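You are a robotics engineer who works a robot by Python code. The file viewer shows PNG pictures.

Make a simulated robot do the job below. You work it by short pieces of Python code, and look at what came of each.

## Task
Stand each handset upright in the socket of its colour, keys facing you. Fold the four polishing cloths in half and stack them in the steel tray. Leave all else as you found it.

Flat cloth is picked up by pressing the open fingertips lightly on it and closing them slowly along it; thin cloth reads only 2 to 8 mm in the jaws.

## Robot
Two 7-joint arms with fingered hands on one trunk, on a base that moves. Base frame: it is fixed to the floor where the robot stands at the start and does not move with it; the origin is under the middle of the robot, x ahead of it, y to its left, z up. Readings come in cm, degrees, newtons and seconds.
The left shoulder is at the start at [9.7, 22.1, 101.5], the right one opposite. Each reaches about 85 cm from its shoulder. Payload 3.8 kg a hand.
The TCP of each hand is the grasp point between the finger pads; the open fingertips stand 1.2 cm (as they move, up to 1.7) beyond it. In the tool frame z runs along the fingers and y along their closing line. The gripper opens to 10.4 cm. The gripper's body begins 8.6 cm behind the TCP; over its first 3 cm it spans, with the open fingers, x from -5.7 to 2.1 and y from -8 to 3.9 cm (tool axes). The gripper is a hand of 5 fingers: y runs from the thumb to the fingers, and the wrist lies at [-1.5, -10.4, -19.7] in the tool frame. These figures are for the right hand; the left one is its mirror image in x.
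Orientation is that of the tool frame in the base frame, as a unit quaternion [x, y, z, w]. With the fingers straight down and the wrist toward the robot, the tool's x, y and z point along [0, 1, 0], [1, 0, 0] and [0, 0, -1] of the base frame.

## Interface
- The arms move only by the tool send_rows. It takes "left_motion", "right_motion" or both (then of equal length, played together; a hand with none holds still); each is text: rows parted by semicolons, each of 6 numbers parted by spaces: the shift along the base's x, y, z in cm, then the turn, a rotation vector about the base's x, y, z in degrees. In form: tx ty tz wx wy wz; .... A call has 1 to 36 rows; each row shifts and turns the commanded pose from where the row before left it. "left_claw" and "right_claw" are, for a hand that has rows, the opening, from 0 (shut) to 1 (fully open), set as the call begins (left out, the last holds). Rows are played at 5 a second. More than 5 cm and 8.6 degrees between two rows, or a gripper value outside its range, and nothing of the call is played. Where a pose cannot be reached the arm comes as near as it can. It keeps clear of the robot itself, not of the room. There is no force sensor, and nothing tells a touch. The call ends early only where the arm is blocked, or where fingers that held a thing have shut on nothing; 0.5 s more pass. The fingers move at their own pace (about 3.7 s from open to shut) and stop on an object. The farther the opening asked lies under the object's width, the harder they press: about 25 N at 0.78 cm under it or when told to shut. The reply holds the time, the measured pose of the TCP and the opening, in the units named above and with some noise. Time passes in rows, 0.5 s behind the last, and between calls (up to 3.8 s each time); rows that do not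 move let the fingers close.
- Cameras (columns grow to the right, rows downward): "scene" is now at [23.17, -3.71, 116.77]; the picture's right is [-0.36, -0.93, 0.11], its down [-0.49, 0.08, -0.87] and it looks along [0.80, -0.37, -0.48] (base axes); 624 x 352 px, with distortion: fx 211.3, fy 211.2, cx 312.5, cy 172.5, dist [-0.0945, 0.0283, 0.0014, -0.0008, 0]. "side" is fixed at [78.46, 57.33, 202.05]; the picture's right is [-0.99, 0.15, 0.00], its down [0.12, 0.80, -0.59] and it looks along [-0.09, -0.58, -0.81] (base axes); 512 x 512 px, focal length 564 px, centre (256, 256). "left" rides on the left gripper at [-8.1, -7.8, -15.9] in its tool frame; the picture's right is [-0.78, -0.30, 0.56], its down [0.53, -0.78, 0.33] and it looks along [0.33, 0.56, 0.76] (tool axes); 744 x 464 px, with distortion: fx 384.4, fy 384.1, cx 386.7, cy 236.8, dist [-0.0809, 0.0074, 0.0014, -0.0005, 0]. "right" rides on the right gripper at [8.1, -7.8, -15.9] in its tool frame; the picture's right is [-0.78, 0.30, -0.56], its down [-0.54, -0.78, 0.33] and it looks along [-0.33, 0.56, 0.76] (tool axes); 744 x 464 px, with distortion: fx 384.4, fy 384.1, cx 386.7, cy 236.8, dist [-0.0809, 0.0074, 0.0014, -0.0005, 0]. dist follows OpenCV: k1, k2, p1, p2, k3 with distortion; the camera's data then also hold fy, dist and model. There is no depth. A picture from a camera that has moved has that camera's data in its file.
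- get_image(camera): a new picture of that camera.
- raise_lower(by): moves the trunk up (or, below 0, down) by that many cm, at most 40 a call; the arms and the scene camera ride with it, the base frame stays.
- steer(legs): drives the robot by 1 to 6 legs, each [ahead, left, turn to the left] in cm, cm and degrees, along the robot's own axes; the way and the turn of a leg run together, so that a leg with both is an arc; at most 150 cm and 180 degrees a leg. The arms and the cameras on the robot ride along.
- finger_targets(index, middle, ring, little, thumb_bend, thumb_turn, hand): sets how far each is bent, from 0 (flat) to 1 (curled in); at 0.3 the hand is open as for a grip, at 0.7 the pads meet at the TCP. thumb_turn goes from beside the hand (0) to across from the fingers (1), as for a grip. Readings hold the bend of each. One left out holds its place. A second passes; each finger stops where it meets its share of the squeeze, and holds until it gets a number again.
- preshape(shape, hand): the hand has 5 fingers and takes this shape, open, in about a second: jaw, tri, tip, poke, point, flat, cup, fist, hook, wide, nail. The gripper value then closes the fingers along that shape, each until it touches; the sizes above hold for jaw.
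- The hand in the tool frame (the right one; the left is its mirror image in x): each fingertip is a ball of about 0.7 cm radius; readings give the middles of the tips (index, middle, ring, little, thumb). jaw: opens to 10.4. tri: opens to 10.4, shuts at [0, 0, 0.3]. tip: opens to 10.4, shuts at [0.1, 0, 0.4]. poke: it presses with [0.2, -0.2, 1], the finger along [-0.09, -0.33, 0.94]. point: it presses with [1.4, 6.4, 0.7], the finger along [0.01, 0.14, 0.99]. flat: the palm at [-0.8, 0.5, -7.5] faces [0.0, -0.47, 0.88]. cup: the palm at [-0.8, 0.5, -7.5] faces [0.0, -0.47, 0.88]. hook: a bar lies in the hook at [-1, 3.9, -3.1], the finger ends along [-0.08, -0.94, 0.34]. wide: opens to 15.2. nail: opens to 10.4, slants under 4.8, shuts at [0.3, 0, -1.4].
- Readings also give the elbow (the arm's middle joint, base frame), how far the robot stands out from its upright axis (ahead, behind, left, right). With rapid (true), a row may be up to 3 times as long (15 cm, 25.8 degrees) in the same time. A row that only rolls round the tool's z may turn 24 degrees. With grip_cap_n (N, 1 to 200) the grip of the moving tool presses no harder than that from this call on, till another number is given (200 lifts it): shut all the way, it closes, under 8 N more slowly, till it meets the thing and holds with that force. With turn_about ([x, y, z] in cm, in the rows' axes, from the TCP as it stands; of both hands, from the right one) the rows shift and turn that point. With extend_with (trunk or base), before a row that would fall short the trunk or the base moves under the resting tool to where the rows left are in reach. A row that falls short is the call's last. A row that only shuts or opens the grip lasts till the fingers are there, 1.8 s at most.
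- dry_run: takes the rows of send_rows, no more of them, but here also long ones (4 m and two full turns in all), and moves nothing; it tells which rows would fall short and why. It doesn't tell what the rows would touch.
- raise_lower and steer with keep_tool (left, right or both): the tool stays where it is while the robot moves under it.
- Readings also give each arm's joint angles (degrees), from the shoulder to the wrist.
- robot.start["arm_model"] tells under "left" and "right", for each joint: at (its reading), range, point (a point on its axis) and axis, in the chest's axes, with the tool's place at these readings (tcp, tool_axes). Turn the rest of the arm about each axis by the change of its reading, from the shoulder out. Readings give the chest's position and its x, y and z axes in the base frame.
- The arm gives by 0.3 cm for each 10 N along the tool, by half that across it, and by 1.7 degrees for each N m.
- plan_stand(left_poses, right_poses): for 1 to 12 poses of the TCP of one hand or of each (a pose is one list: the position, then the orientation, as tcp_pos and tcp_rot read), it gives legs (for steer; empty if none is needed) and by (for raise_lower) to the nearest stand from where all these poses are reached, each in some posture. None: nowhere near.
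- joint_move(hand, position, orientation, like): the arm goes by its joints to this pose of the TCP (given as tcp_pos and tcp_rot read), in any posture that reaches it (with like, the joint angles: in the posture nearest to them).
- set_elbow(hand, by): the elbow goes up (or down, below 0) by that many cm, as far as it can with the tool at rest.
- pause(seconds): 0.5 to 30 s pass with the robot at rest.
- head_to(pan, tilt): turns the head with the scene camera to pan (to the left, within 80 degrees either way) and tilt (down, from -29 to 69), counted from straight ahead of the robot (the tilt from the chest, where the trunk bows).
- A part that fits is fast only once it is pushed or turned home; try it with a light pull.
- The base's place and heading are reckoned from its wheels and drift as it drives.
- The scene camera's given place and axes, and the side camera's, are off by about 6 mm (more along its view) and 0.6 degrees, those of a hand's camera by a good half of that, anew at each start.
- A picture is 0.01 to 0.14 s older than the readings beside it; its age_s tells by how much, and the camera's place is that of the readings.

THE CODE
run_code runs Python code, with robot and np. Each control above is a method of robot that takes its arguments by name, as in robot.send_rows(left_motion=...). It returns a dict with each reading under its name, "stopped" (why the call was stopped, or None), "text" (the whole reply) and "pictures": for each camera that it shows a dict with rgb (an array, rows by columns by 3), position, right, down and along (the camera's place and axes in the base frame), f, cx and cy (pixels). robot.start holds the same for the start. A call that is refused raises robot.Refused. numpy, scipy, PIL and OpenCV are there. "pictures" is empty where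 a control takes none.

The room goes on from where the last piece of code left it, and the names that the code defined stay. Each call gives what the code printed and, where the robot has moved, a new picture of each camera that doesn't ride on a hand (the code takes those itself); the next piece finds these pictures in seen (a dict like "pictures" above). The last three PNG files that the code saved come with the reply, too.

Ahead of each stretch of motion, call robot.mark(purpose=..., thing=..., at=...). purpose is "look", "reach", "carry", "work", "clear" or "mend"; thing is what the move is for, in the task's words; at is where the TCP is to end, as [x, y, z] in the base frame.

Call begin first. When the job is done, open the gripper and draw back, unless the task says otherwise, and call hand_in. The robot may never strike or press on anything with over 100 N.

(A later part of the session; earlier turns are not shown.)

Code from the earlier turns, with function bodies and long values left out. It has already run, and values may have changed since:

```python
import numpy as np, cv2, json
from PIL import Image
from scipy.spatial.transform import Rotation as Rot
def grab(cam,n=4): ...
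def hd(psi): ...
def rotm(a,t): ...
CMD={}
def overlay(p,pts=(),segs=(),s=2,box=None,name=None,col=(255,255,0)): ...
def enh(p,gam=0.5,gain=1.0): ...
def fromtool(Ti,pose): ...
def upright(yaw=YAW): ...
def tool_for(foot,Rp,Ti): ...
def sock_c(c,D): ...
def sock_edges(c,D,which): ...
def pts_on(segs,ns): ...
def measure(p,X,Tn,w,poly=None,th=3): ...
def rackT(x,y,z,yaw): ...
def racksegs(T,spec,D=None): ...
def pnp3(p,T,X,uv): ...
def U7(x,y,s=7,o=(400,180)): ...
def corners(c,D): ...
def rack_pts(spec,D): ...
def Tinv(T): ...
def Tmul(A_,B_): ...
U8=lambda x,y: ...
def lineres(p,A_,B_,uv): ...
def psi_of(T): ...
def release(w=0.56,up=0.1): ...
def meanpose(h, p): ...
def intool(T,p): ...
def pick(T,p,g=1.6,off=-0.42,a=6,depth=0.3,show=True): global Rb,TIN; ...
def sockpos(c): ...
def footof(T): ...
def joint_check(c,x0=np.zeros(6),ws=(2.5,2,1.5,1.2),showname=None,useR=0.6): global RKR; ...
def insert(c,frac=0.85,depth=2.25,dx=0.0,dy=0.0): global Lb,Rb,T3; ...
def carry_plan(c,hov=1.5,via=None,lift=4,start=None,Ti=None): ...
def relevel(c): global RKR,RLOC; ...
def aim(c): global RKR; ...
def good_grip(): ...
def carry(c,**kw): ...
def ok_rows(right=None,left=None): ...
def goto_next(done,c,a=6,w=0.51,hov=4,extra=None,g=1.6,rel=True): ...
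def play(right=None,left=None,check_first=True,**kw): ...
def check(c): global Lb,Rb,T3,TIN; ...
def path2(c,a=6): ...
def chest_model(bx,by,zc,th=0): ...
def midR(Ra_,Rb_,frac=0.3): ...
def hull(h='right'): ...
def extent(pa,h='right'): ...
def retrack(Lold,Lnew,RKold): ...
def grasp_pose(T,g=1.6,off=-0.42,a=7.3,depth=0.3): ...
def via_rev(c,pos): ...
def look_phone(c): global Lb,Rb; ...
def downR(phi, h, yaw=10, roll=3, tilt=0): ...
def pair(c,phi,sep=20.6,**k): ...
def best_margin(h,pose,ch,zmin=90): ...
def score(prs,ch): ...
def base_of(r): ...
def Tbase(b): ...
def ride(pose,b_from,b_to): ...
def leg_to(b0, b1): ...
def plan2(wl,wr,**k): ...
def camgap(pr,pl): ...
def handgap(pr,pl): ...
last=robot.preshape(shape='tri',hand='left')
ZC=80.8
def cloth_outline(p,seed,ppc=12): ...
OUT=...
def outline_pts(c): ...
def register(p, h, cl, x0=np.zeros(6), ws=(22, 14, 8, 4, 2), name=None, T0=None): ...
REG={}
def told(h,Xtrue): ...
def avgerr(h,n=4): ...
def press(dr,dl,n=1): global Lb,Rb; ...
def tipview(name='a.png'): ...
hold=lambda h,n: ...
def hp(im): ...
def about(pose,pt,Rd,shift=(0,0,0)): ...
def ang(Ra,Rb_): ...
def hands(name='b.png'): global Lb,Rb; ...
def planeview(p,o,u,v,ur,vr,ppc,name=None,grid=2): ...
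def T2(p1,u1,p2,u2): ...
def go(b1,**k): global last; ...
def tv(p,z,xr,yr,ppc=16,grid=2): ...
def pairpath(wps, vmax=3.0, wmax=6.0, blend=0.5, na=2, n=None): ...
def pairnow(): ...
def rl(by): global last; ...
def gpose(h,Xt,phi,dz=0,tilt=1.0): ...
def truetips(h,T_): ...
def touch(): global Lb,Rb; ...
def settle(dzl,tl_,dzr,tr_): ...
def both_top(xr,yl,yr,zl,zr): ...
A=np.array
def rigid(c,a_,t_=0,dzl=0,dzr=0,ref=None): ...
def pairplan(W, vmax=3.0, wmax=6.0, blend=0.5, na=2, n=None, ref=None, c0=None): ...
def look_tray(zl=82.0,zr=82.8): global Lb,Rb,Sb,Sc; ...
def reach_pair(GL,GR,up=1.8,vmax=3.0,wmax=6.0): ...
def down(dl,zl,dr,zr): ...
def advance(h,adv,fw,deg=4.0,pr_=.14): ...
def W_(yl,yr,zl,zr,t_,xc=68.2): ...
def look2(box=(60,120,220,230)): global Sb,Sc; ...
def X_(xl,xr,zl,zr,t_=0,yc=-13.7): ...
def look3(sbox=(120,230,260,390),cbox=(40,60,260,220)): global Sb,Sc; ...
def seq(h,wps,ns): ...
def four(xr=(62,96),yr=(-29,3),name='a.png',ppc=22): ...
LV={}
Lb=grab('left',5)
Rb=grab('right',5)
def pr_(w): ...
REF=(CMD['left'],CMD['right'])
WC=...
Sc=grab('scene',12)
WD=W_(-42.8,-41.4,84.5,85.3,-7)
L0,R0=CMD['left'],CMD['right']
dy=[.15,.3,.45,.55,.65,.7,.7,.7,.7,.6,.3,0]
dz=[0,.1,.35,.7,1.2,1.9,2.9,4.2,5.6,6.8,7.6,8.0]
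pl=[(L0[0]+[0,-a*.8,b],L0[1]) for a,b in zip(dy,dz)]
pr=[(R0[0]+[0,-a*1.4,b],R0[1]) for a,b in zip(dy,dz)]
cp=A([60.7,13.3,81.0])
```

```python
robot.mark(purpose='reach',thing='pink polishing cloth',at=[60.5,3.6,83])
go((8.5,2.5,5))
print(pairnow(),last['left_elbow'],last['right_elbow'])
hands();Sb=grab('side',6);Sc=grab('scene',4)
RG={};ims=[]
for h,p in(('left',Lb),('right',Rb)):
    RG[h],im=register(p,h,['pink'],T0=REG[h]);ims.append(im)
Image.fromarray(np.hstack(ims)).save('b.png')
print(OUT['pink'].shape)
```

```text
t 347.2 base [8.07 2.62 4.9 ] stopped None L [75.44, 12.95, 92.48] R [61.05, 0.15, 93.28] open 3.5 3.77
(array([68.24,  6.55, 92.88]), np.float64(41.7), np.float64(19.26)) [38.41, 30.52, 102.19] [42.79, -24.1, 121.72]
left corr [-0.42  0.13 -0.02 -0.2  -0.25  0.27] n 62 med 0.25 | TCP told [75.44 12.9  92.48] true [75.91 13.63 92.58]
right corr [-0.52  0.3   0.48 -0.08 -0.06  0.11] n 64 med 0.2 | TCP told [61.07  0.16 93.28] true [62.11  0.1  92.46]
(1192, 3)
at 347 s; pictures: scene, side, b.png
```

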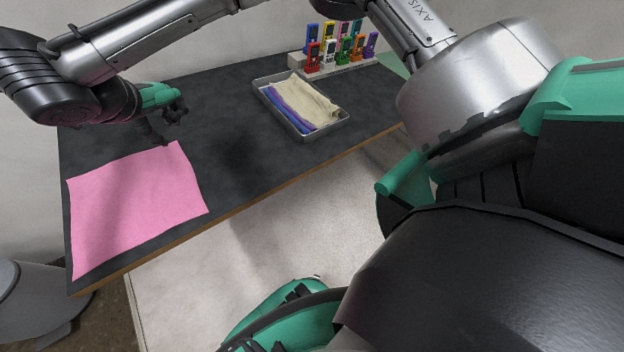

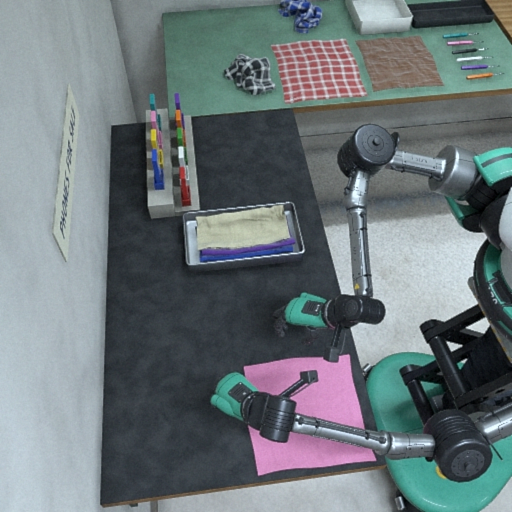

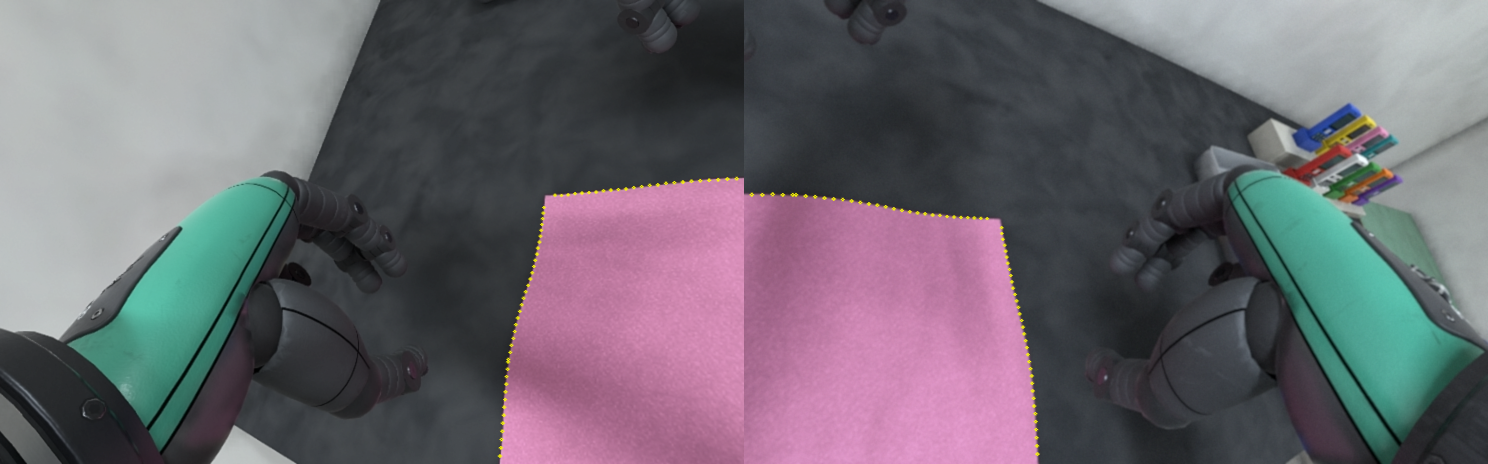

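```python
import linecache
ks=[k for k in linecache.cache if not k.startswith('/')]
print(len(ks),ks[-5:])
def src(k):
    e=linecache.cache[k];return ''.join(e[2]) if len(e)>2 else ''
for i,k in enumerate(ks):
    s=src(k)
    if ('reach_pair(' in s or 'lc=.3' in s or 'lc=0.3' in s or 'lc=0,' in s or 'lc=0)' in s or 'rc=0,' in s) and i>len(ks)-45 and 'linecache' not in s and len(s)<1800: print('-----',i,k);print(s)
```

```text
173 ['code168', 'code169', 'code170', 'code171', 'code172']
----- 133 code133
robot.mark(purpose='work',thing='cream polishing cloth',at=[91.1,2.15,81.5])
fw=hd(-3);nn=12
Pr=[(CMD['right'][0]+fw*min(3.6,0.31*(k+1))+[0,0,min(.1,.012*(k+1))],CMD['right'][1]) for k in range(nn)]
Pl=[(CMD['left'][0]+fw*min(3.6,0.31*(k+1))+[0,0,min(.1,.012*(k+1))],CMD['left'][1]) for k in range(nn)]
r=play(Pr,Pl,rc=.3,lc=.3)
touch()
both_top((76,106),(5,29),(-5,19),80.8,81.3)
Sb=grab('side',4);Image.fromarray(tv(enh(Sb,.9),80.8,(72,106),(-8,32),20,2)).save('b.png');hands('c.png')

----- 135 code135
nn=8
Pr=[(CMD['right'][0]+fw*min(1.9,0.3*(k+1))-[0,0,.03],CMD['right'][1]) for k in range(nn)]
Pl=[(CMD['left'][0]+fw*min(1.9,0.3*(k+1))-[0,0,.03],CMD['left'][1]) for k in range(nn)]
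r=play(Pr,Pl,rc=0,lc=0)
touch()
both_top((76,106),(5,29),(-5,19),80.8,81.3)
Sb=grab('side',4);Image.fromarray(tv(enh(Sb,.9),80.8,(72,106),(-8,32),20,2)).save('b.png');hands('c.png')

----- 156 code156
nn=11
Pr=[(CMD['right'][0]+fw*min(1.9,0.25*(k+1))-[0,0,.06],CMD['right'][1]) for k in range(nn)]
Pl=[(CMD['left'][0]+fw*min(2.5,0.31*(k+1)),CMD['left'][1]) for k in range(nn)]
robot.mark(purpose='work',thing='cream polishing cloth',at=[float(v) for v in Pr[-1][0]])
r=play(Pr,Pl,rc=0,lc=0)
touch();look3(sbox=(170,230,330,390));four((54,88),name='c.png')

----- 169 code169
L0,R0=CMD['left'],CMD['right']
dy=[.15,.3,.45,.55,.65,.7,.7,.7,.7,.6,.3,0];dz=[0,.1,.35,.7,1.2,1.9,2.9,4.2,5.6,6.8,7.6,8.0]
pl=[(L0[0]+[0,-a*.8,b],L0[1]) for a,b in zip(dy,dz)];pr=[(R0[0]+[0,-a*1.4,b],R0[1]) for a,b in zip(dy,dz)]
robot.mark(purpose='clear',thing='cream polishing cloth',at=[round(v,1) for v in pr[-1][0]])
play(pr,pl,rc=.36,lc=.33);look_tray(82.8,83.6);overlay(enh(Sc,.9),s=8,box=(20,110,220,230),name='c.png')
at 347 s; pictures: none, as the robot has not moved
```

```python
REG['left'],REG['right']=RG['left'],RG['right']
O=OUT['pink'];cen=O.mean(0)
cs=[O[np.argmax((O[:,:2]-cen[:2])@A(d))] for d in((-1,1),(-1,-1),(1,-1),(1,1))];print(A(cs).round(2))
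for y0 in(3,8,13,18,23):
    m=O[np.abs(O[:,1]-y0)<.4];print(y0,m[:,0].min().round(2),m[:,0].max().round(2),((m[:,0].min()+m[:,0].max())/2).round(2))
m=O[np.abs(O[:,0]-60.5)<.4];print('side edges',m[:,1].min(),m[:,1].max())
GP={'left':A([60.65,22.7,ZC+.3]),'right':A([60.3,3.05,ZC+.3])}
for h in GP: print(h,told(h,GP[h]).round(2),np.degrees(Rot.from_matrix(REG[h][1]).as_rotvec()).round(2),last[h+'_fingertips'])
print({h:(LV[h][0].round(2),LV[h][1][:,2].round(3),LV[h][1][:,1].round(3)) for h in LV})
Image.fromarray(tv(enh(Sb,.9),80.8,(42,80),(-6,32),24,2)).save('a.png')
```

```text
[[48.2  25.97 80.8 ]
 [47.88  1.32 80.8 ]
 [72.65  0.62 80.8 ]
 [73.18 25.22 80.8 ]]
3 47.88 72.83 60.36
8 48.51 73.32 60.92
13 48.5 73.85 61.18
18 48.75 73.57 61.16
23 48.53 73.33 60.93
side edges 0.1668932690402194 25.58649801879189
left [60.35 22.04 80.82] [ 0.48 -0.94  0.08] [[-0.89, 2.38, 0.41], [0.84, 2.35, 0.44], [2.5, -0.71, -5.55], [3.7, -0.83, -6.21], [0.01, -2.52, 0.29]]
right [59.52  3.29 81.93] [ 0.92 -1.28 -0.06] [[0.85, 2.6, 0.42], [-0.88, 2.6, 0.38], [-2.45, -0.65, -5.49], [-3.64, -0.97, -6.23], [0.02, -2.63, 0.27]]
{'left': (array([70.75, -4.81, 80.98]), array([ 0.02, -0.03, -1.  ]), array([ 0.98, -0.21,  0.02])), 'right': (array([ 69.55, -24.07,  81.5 ]), array([ 0.03,  0.02, -1.  ]), array([0.99, 0.12, 0.04]))}
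at 347 s; pictures: a.png
```

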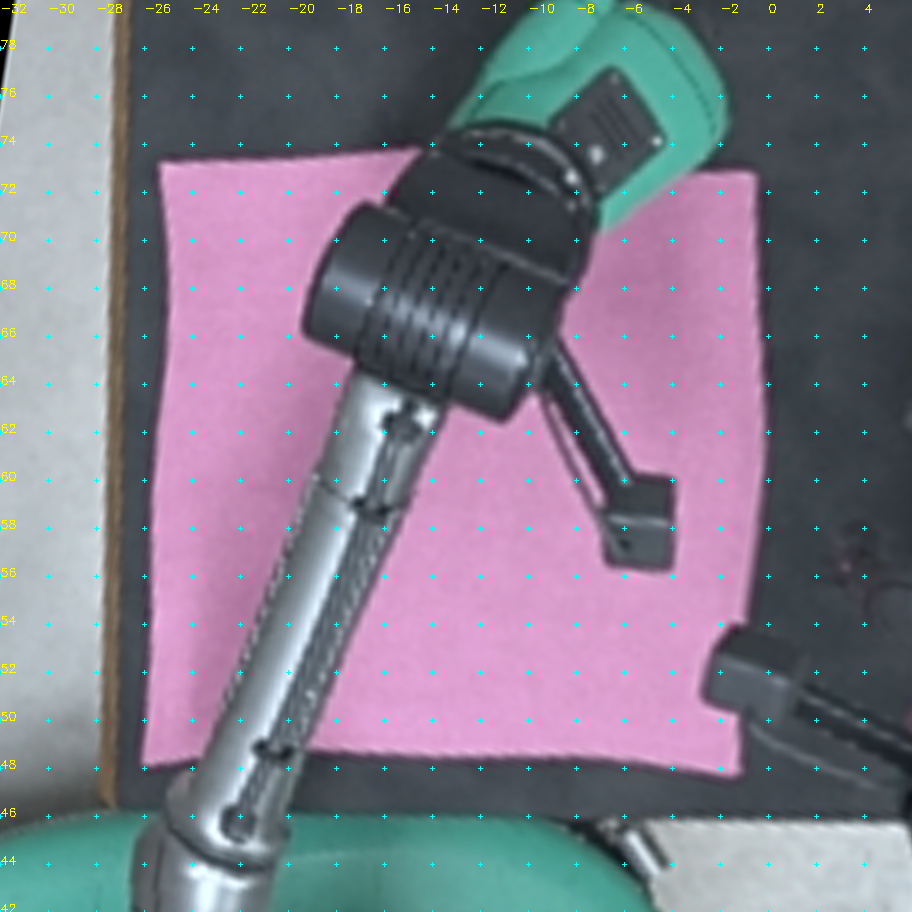

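```python
GL=(A([60.6,22.1,81.0]),downR(-1.4,'left',yaw=9.5,roll=1.4,tilt=1.1));GR=(A([59.7,3.0,81.65]),downR(-1.4,'right',yaw=9.5,roll=1.4,tilt=2.1))
pr,pl=reach_pair(GL,GR)
print(len(pr),camgap(pr,pl));print(np.array([np.r_[a0_[0],b0_[0]] for a0_,b0_ in zip(pl,pr)]).round(1))
if ok_rows(pr,pl) and camgap(pr,pl)>5.9:
    robot.mark(purpose='reach',thing='pink polishing cloth',at=[59.7,3.0,81.65])
    r=play(pr,pl,rc=.52,lc=.52)
    print(r['left_elbow'],r['right_elbow'])
    Sb=grab('side',6);hands();Sc=grab('scene',6)
    pts=[(X,.7) for h in('left','right') for X in truetips(h,REG[h])[[0,1,4]]]
    overlay(enh(Sb,.8),pts,s=7,box=(235,335,390,490),name='a.png')
    for h in('left','right'): print(h,truetips(h,REG[h])[[0,1,4]].round(2).tolist())
    four((44,78),(-3,29),name='c.png')
```

```text
10 6.4369782978937025
[[74.9 13.5 92.3 60.9  0.2 93.1]
 [73.7 14.4 91.9 60.7  0.2 92.7]
 [71.8 15.9 91.3 60.4  0.4 92. ]
 [69.9 17.2 90.4 60.2  0.6 91.1]
 [68.  18.4 89.4 60.   1.  90.1]
 [66.  19.6 88.4 59.9  1.4 89.1]
 [64.  20.6 87.1 59.8  1.9 87.8]
 [61.8 21.6 85.3 59.7  2.6 86. ]
 [60.9 22.  83.8 59.7  2.9 84.4]
 [60.6 22.1 82.8 59.7  3.  83.4]]
t=350.2 right 10 rows; at [59.65, 3.1, 83.46] err [-0.05  0.1   0.01] [-0.2  0.  -0. ] open 5.24 q [ 112.   30. -121.  112.   47.  -60.   98.]
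t=350.2 left 10 rows; at [60.5, 22.13, 82.88] err [-0.1   0.03  0.08] [-0.1 -0.1 -0.1] open 5.27 q [ 32.  32. -26. 111.  30. -78.  20.]
[22.91, 40.4, 90.7] [42.4, -29.01, 117.51]
left [[63.97, 21.36, 82.82], [64.37, 22.97, 82.75], [57.47, 23.46, 82.78]]
right [[63.68, 4.22, 82.23], [63.92, 2.49, 82.27], [57.02, 2.39, 82.28]]
tips L [[63.6, 20.7, 82.6], [64.0, 22.3, 82.5], [57.1, 22.8, 82.5]] R [[62.9, 4.4, 83.2], [63.1, 2.7, 83.2], [56.2, 2.6, 83.0]]
at 350 s; pictures: scene, side, b.png, a.png, c.png
```

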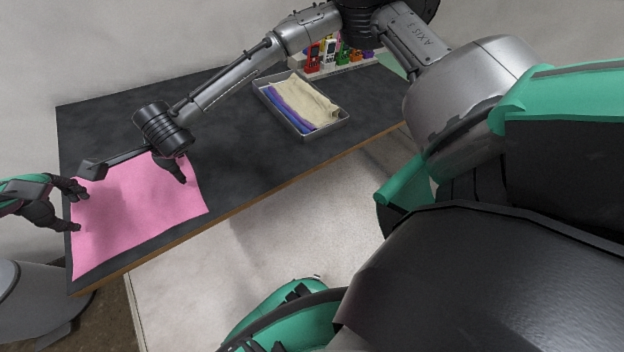

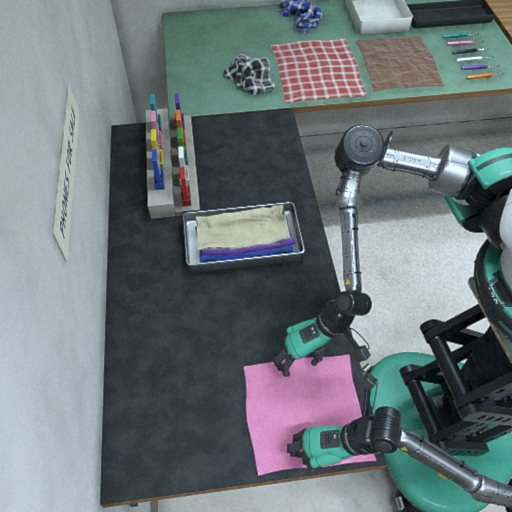

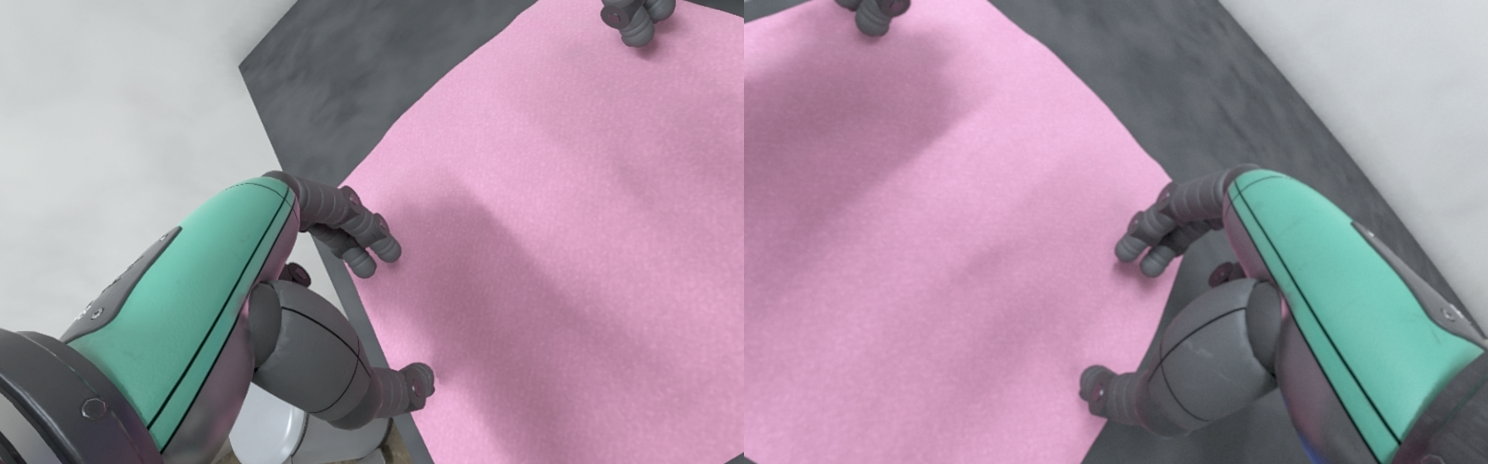

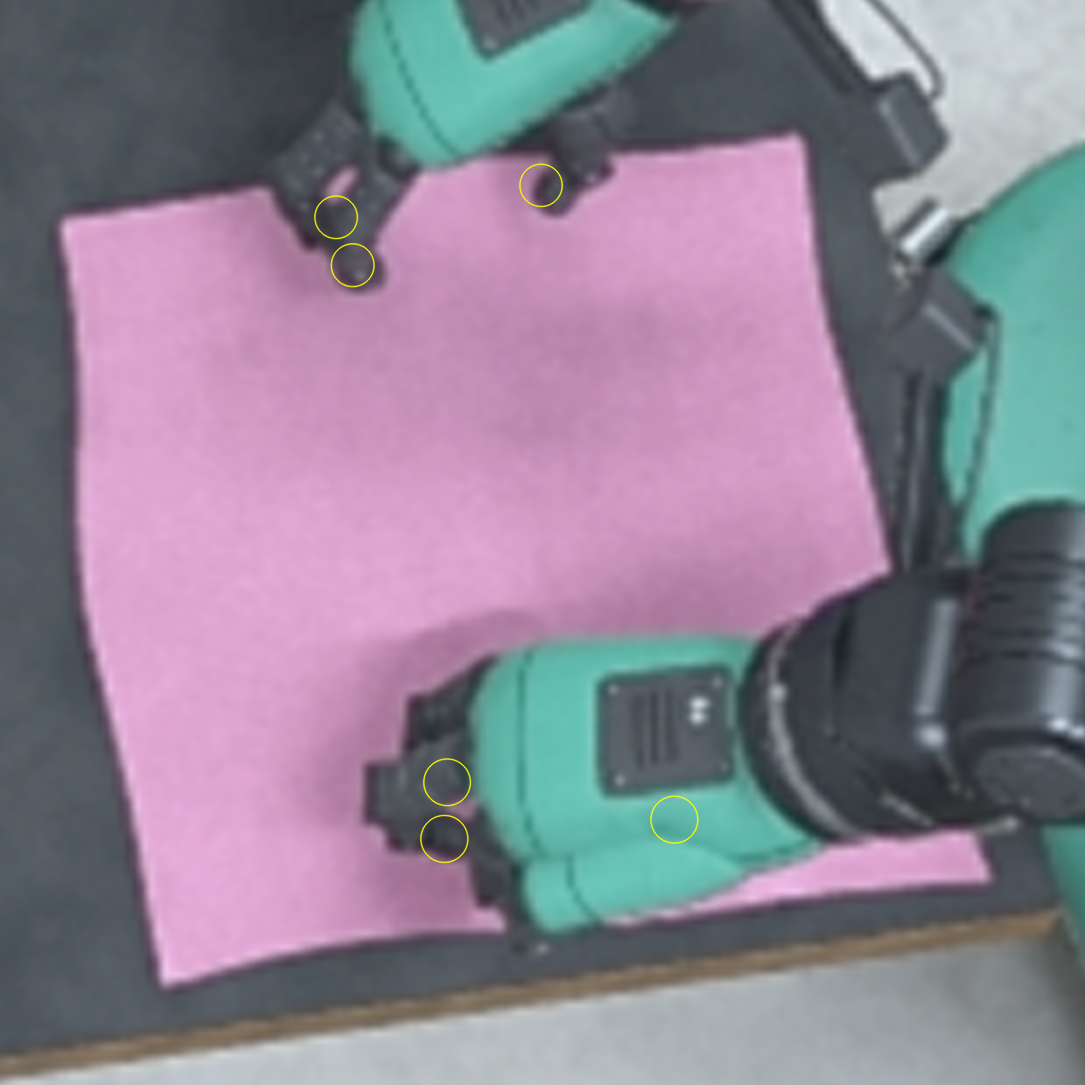

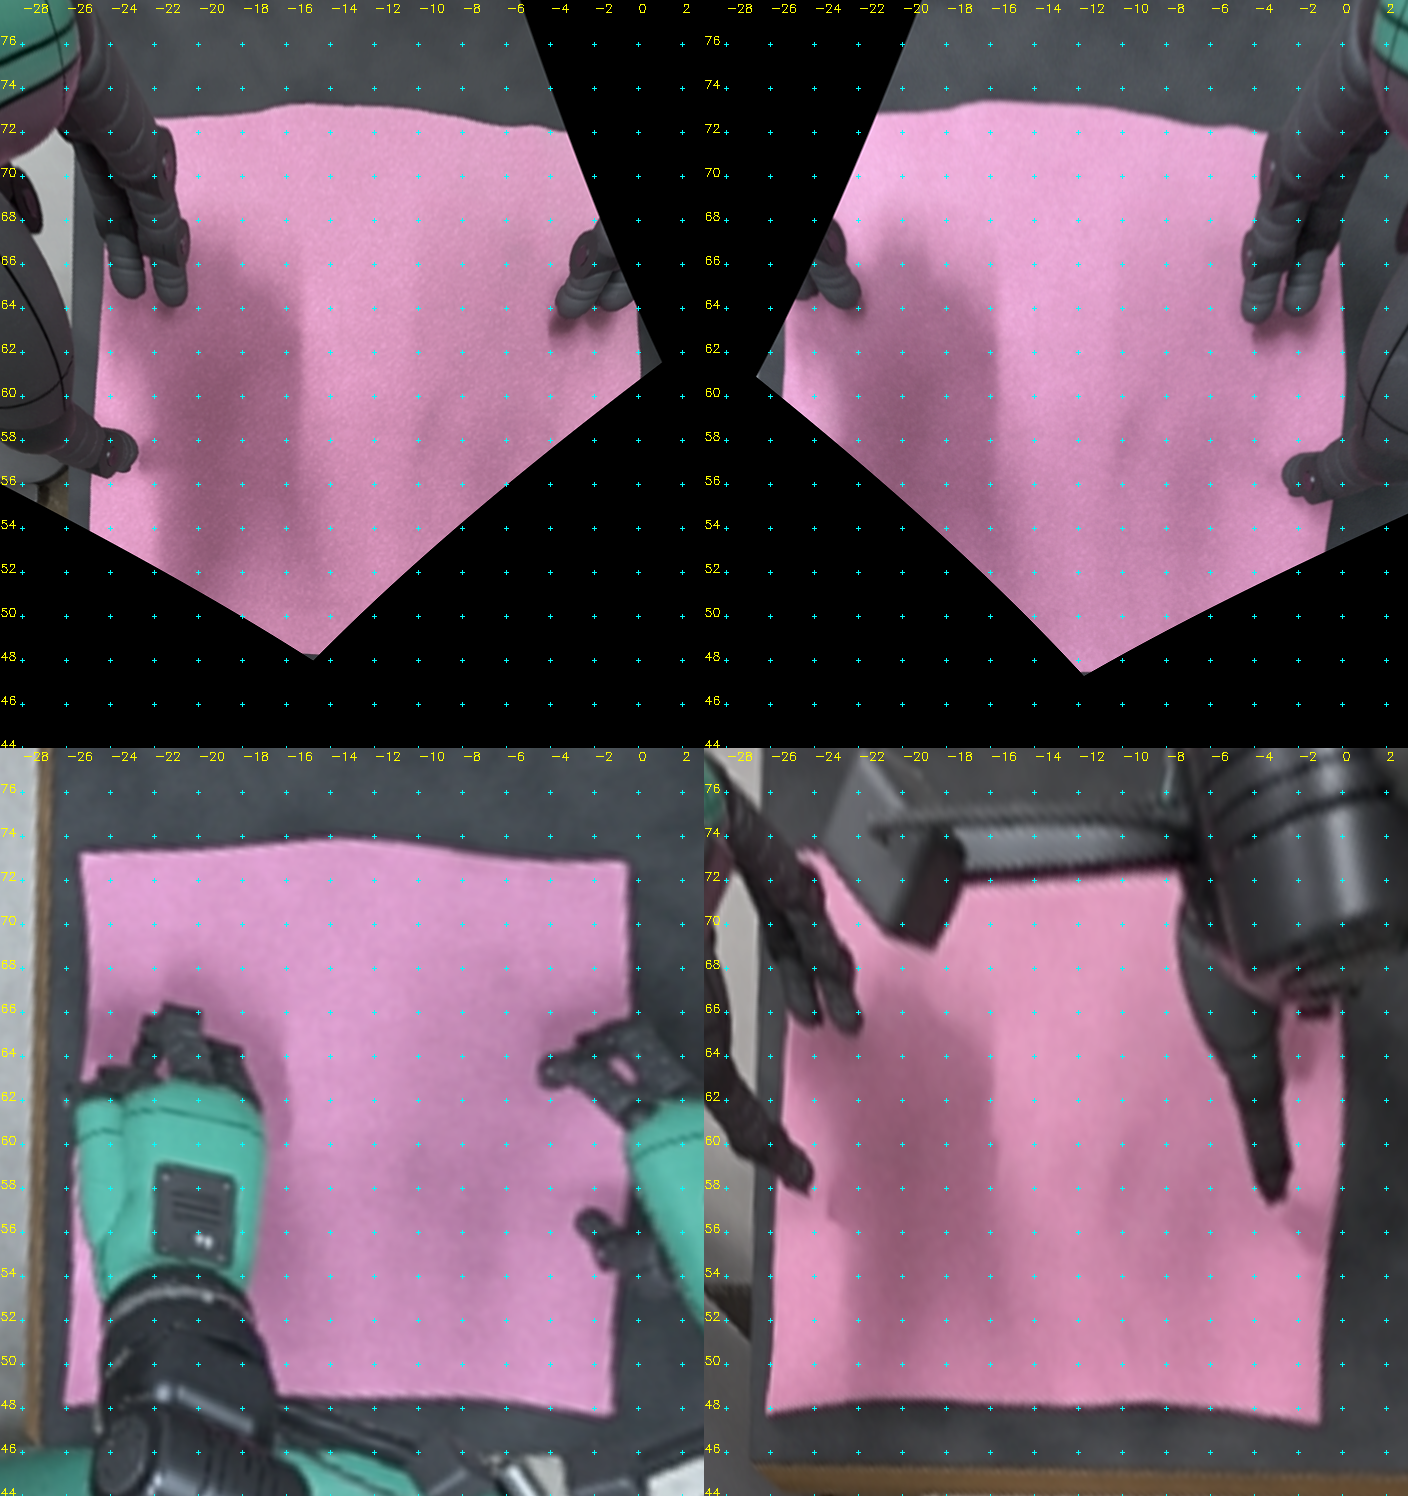

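```python
print('baseline',avgerr('left')[0],avgerr('right')[0])
robot.mark(purpose='reach',thing='pink polishing cloth',at=[59.95,3.0,81.55])
r=down((.15,0),80.85,(.25,0),81.55)
touch();tipview()
```

```text
baseline [-0.08  0.04  0.09] [-0.03  0.09  0.02]
t=351.3 right 4 rows; at [59.89, 3.07, 81.7] err [-0.06  0.07  0.15] [-0.1  0.  -0. ] open 5.24 q [ 110.   29. -122.  110.   45.  -59.   98.]
t=351.3 left 4 rows; at [60.67, 22.13, 81.23] err [-0.08  0.03  0.38] [ 0.  -0.2  0. ] open 5.27 q [ 31.  32. -26. 110.  29. -76.  19.]
left cmd [60.75 22.1  80.85] err [-0.06  0.04  0.39] [-0.04 -0.19 -0.04] open 5.27 [[-0.81, 3.36, 0.38], [0.85, 3.44, 0.4], [0.0, -3.42, 0.35]]
right cmd [59.95  3.   81.55] err [-0.04  0.08  0.16] [-0.03 -0.01 -0.03] open 5.24 [[0.87, 3.37, 0.44], [-0.88, 3.36, 0.39], [0.0, -3.49, 0.31]]
at 351 s; pictures: scene, side, a.png
```

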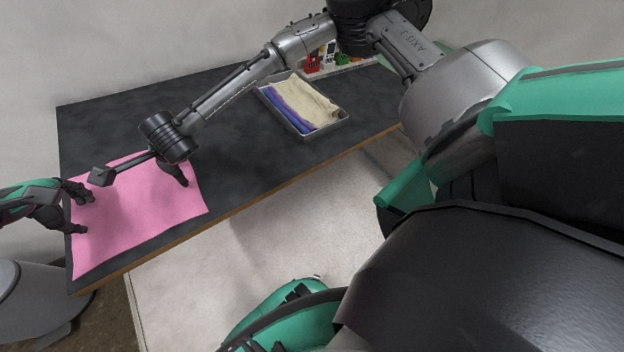

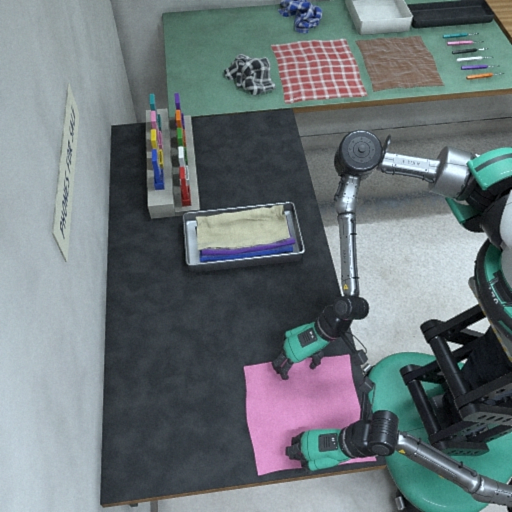

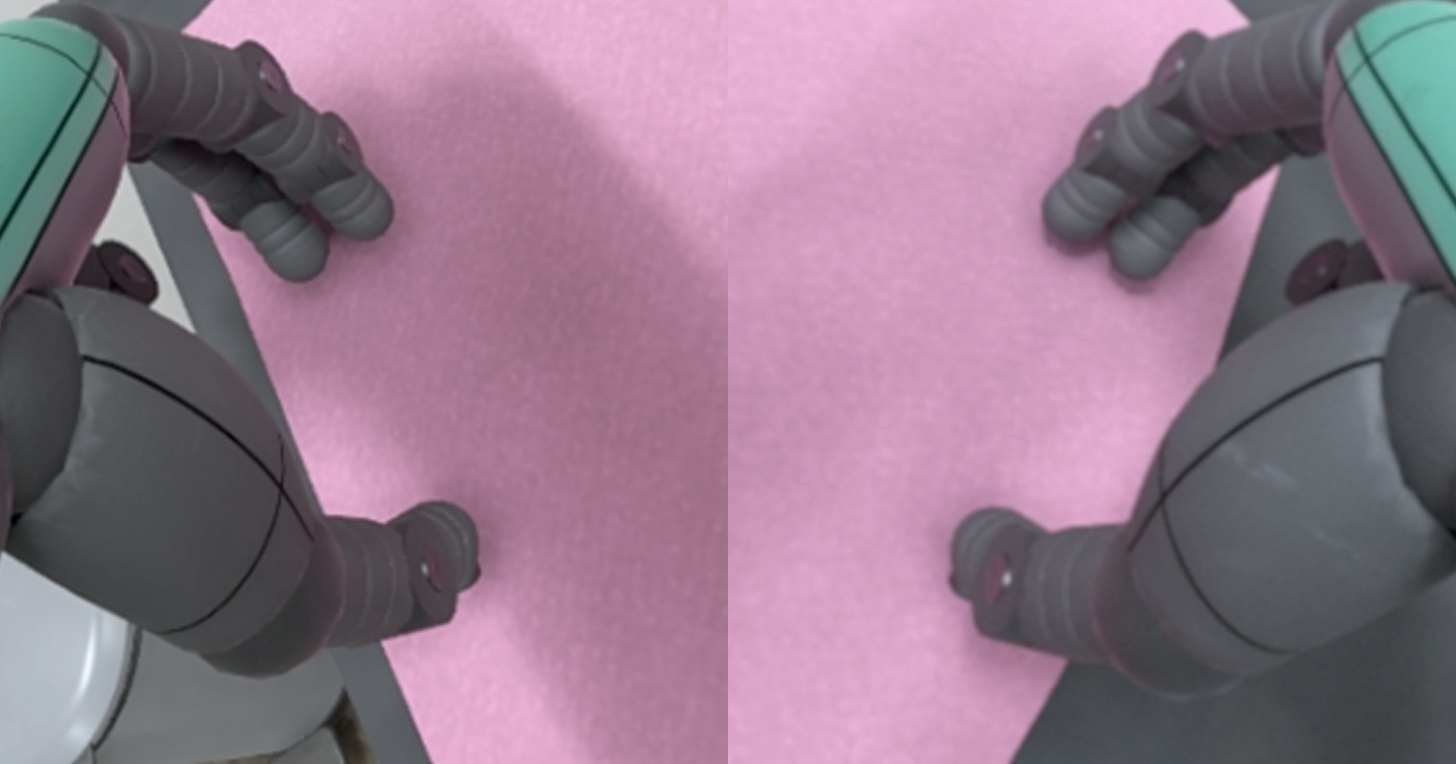

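```python
robot.mark(purpose='work',thing='pink polishing cloth',at=[62.6,2.95,81.45])
fw=hd(-1.4);AXm=A([0,-1.,0])
L1=about(CMD['left'],CMD['left'][0],np.eye(3),[0,0,.05]);R1=about(CMD['right'],CMD['right'][0],rotm(AXm,np.radians(-.8)),[0,0,-.13])
play([R1],[L1],quiet=True);touch();tipview()
```

```text
left cmd [60.75 22.1  80.9 ] err [-0.05  0.03  0.34] [-0.02 -0.08 -0.06] open 5.27 [[-0.81, 3.36, 0.38], [0.85, 3.44, 0.4], [0.0, -3.42, 0.35]]
right cmd [59.95  3.   81.42] err [-0.08  0.11  0.24] [ 0.24 -0.21 -0.03] open 5.24 [[0.87, 3.37, 0.44], [-0.88, 3.36, 0.39], [0.01, -3.4, 0.24]]
at 352 s; pictures: scene, side, a.png
```

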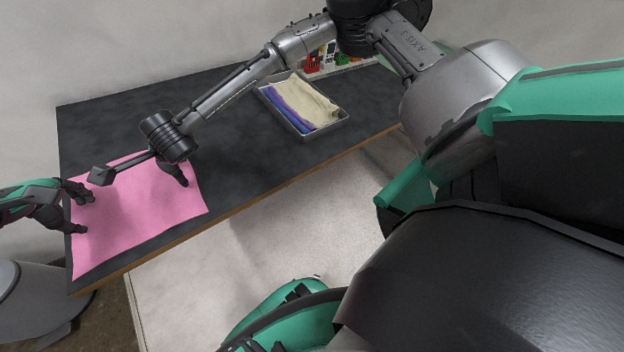

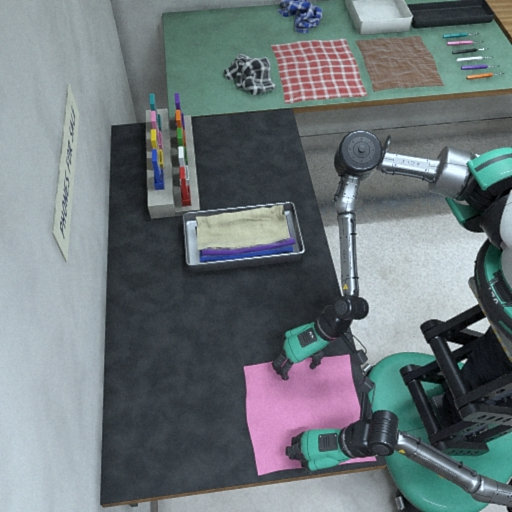

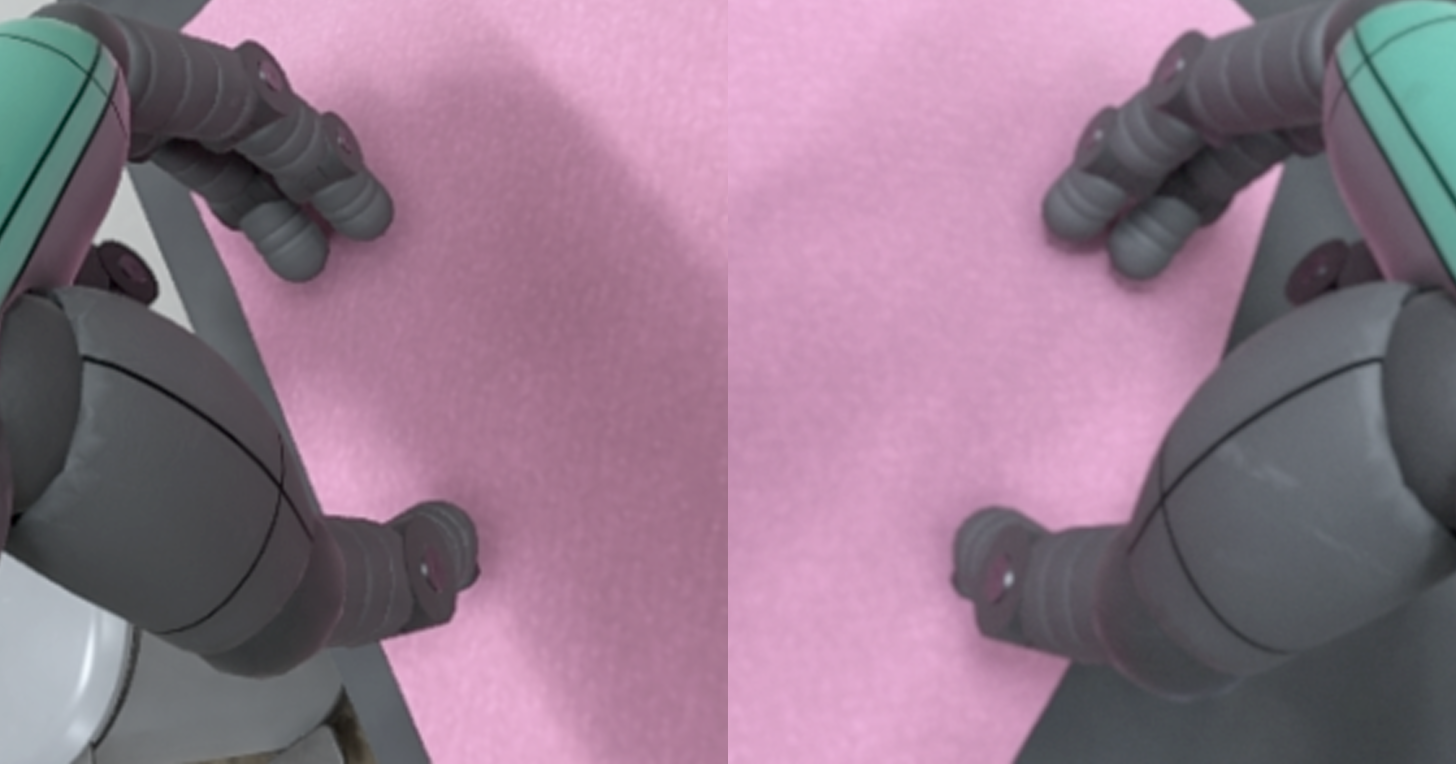

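```python
nn=5
Pr=[(CMD['right'][0]+fw*min(1.4,0.29*(k+1))-[0,0,.04],CMD['right'][1]) for k in range(nn)]
Pl=[(CMD['left'][0]+fw*min(1.4,0.29*(k+1)),CMD['left'][1]) for k in range(nn)]
r=play(Pr,Pl,rc=.25,lc=.25)
touch();Sb=grab('side',6);Sc=grab('scene',6);hands();four((44,78),(-3,29),name='c.png')
```

```text
t=353.9 right 5 rows; at [61.34, 3.05, 81.59] err [-0.01  0.08  0.21] [ 0.3 -0.3 -0. ] open 1.02 q [ 110.   28. -122.  107.   47.  -56.   97.]
t=353.9 left 5 rows; at [62.07, 22.13, 81.13] err [-0.08  0.06  0.23] [-0.2 -0.3  0. ] open 1.12 q [ 33.  30. -27. 106.  29. -75.  18.]
left cmd [62.15 22.07 80.9 ] err [-0.07  0.07  0.25] [-0.13 -0.4  -0.05] open 1.12 [[-0.85, 1.1, 0.41], [0.79, 1.29, 0.26], [0.02, -1.07, 0.21]]
right cmd [61.35  2.97 81.38] err [-0.02  0.08  0.21] [ 0.28 -0.36 -0.04] open 1.02 [[0.83, 0.91, 0.4], [-0.84, 1.1, 0.25], [0.02, -0.95, 0.18]]
tips L [[63.0, 21.1, 80.8], [63.5, 22.7, 80.9], [61.0, 22.3, 80.9]] R [[62.1, 4.0, 81.2], [62.6, 2.4, 81.4], [60.4, 2.9, 81.4]]
at 354 s; pictures: scene, side, b.png, c.png
```

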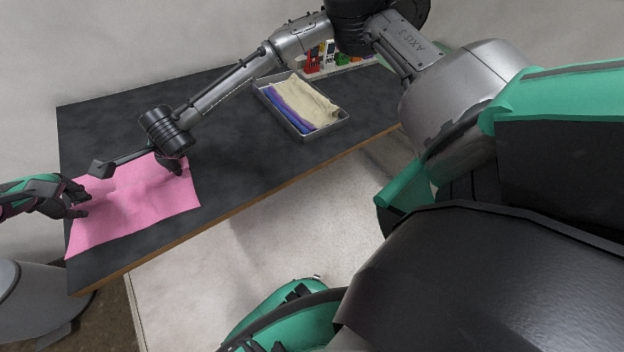

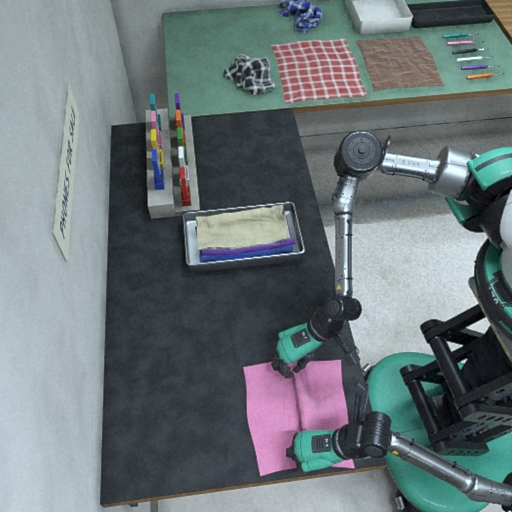

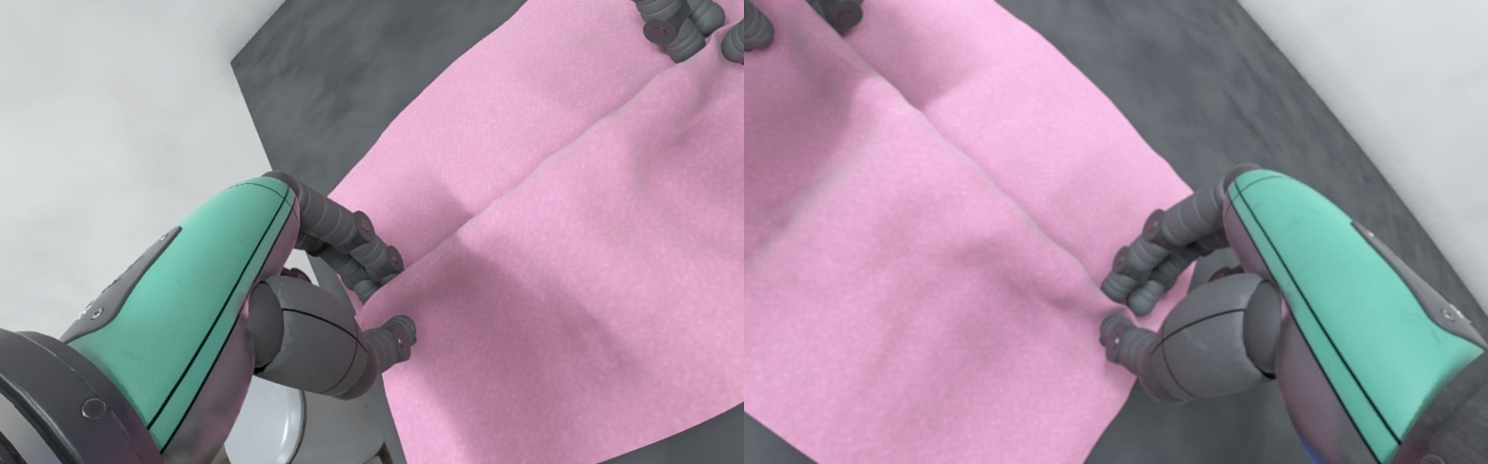

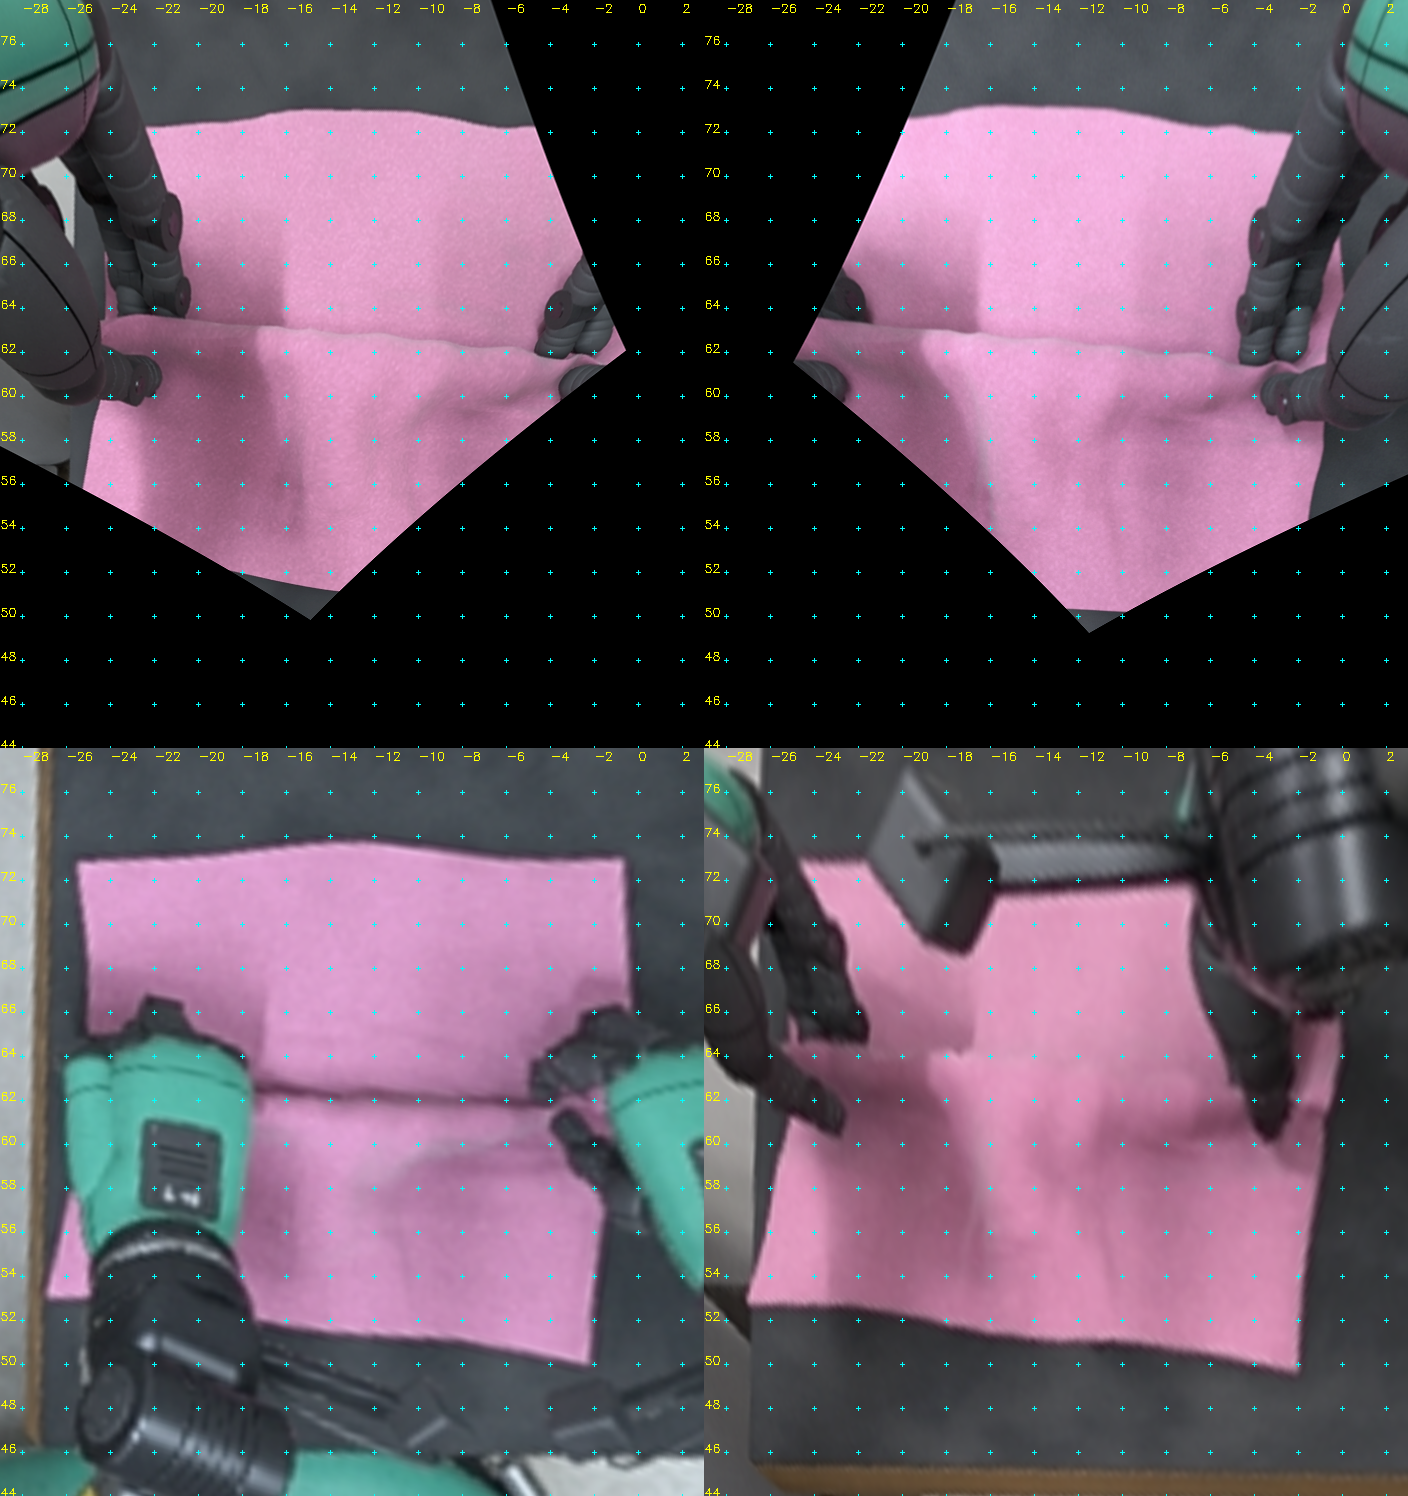

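```python
Lb=grab('left',5);Rb=grab('right',5)
i1=overlay(enh(Rb,1.3),s=4.5,box=(290,210,470,390));i2=overlay(enh(Lb,1.3),s=4.5,box=(564,0,744,180))
Image.fromarray(np.hstack([i1,i2])).save('a.png')
i1=overlay(enh(Lb,1.3),s=4.5,box=(320,220,500,400));i2=overlay(enh(Sc,1.2),s=13.5,box=(145,140,205,200))
Image.fromarray(np.hstack([i1,i2])).save('b.png')
print(last['right_bend'],last['left_bend'],last['stopped'])
```

```text
[0.69, 0.68, 0.98, 0.99, 0.66, 1.0] [0.68, 0.67, 0.98, 0.99, 0.65, 1.0] None
at 354 s; pictures: a.png, b.png
```

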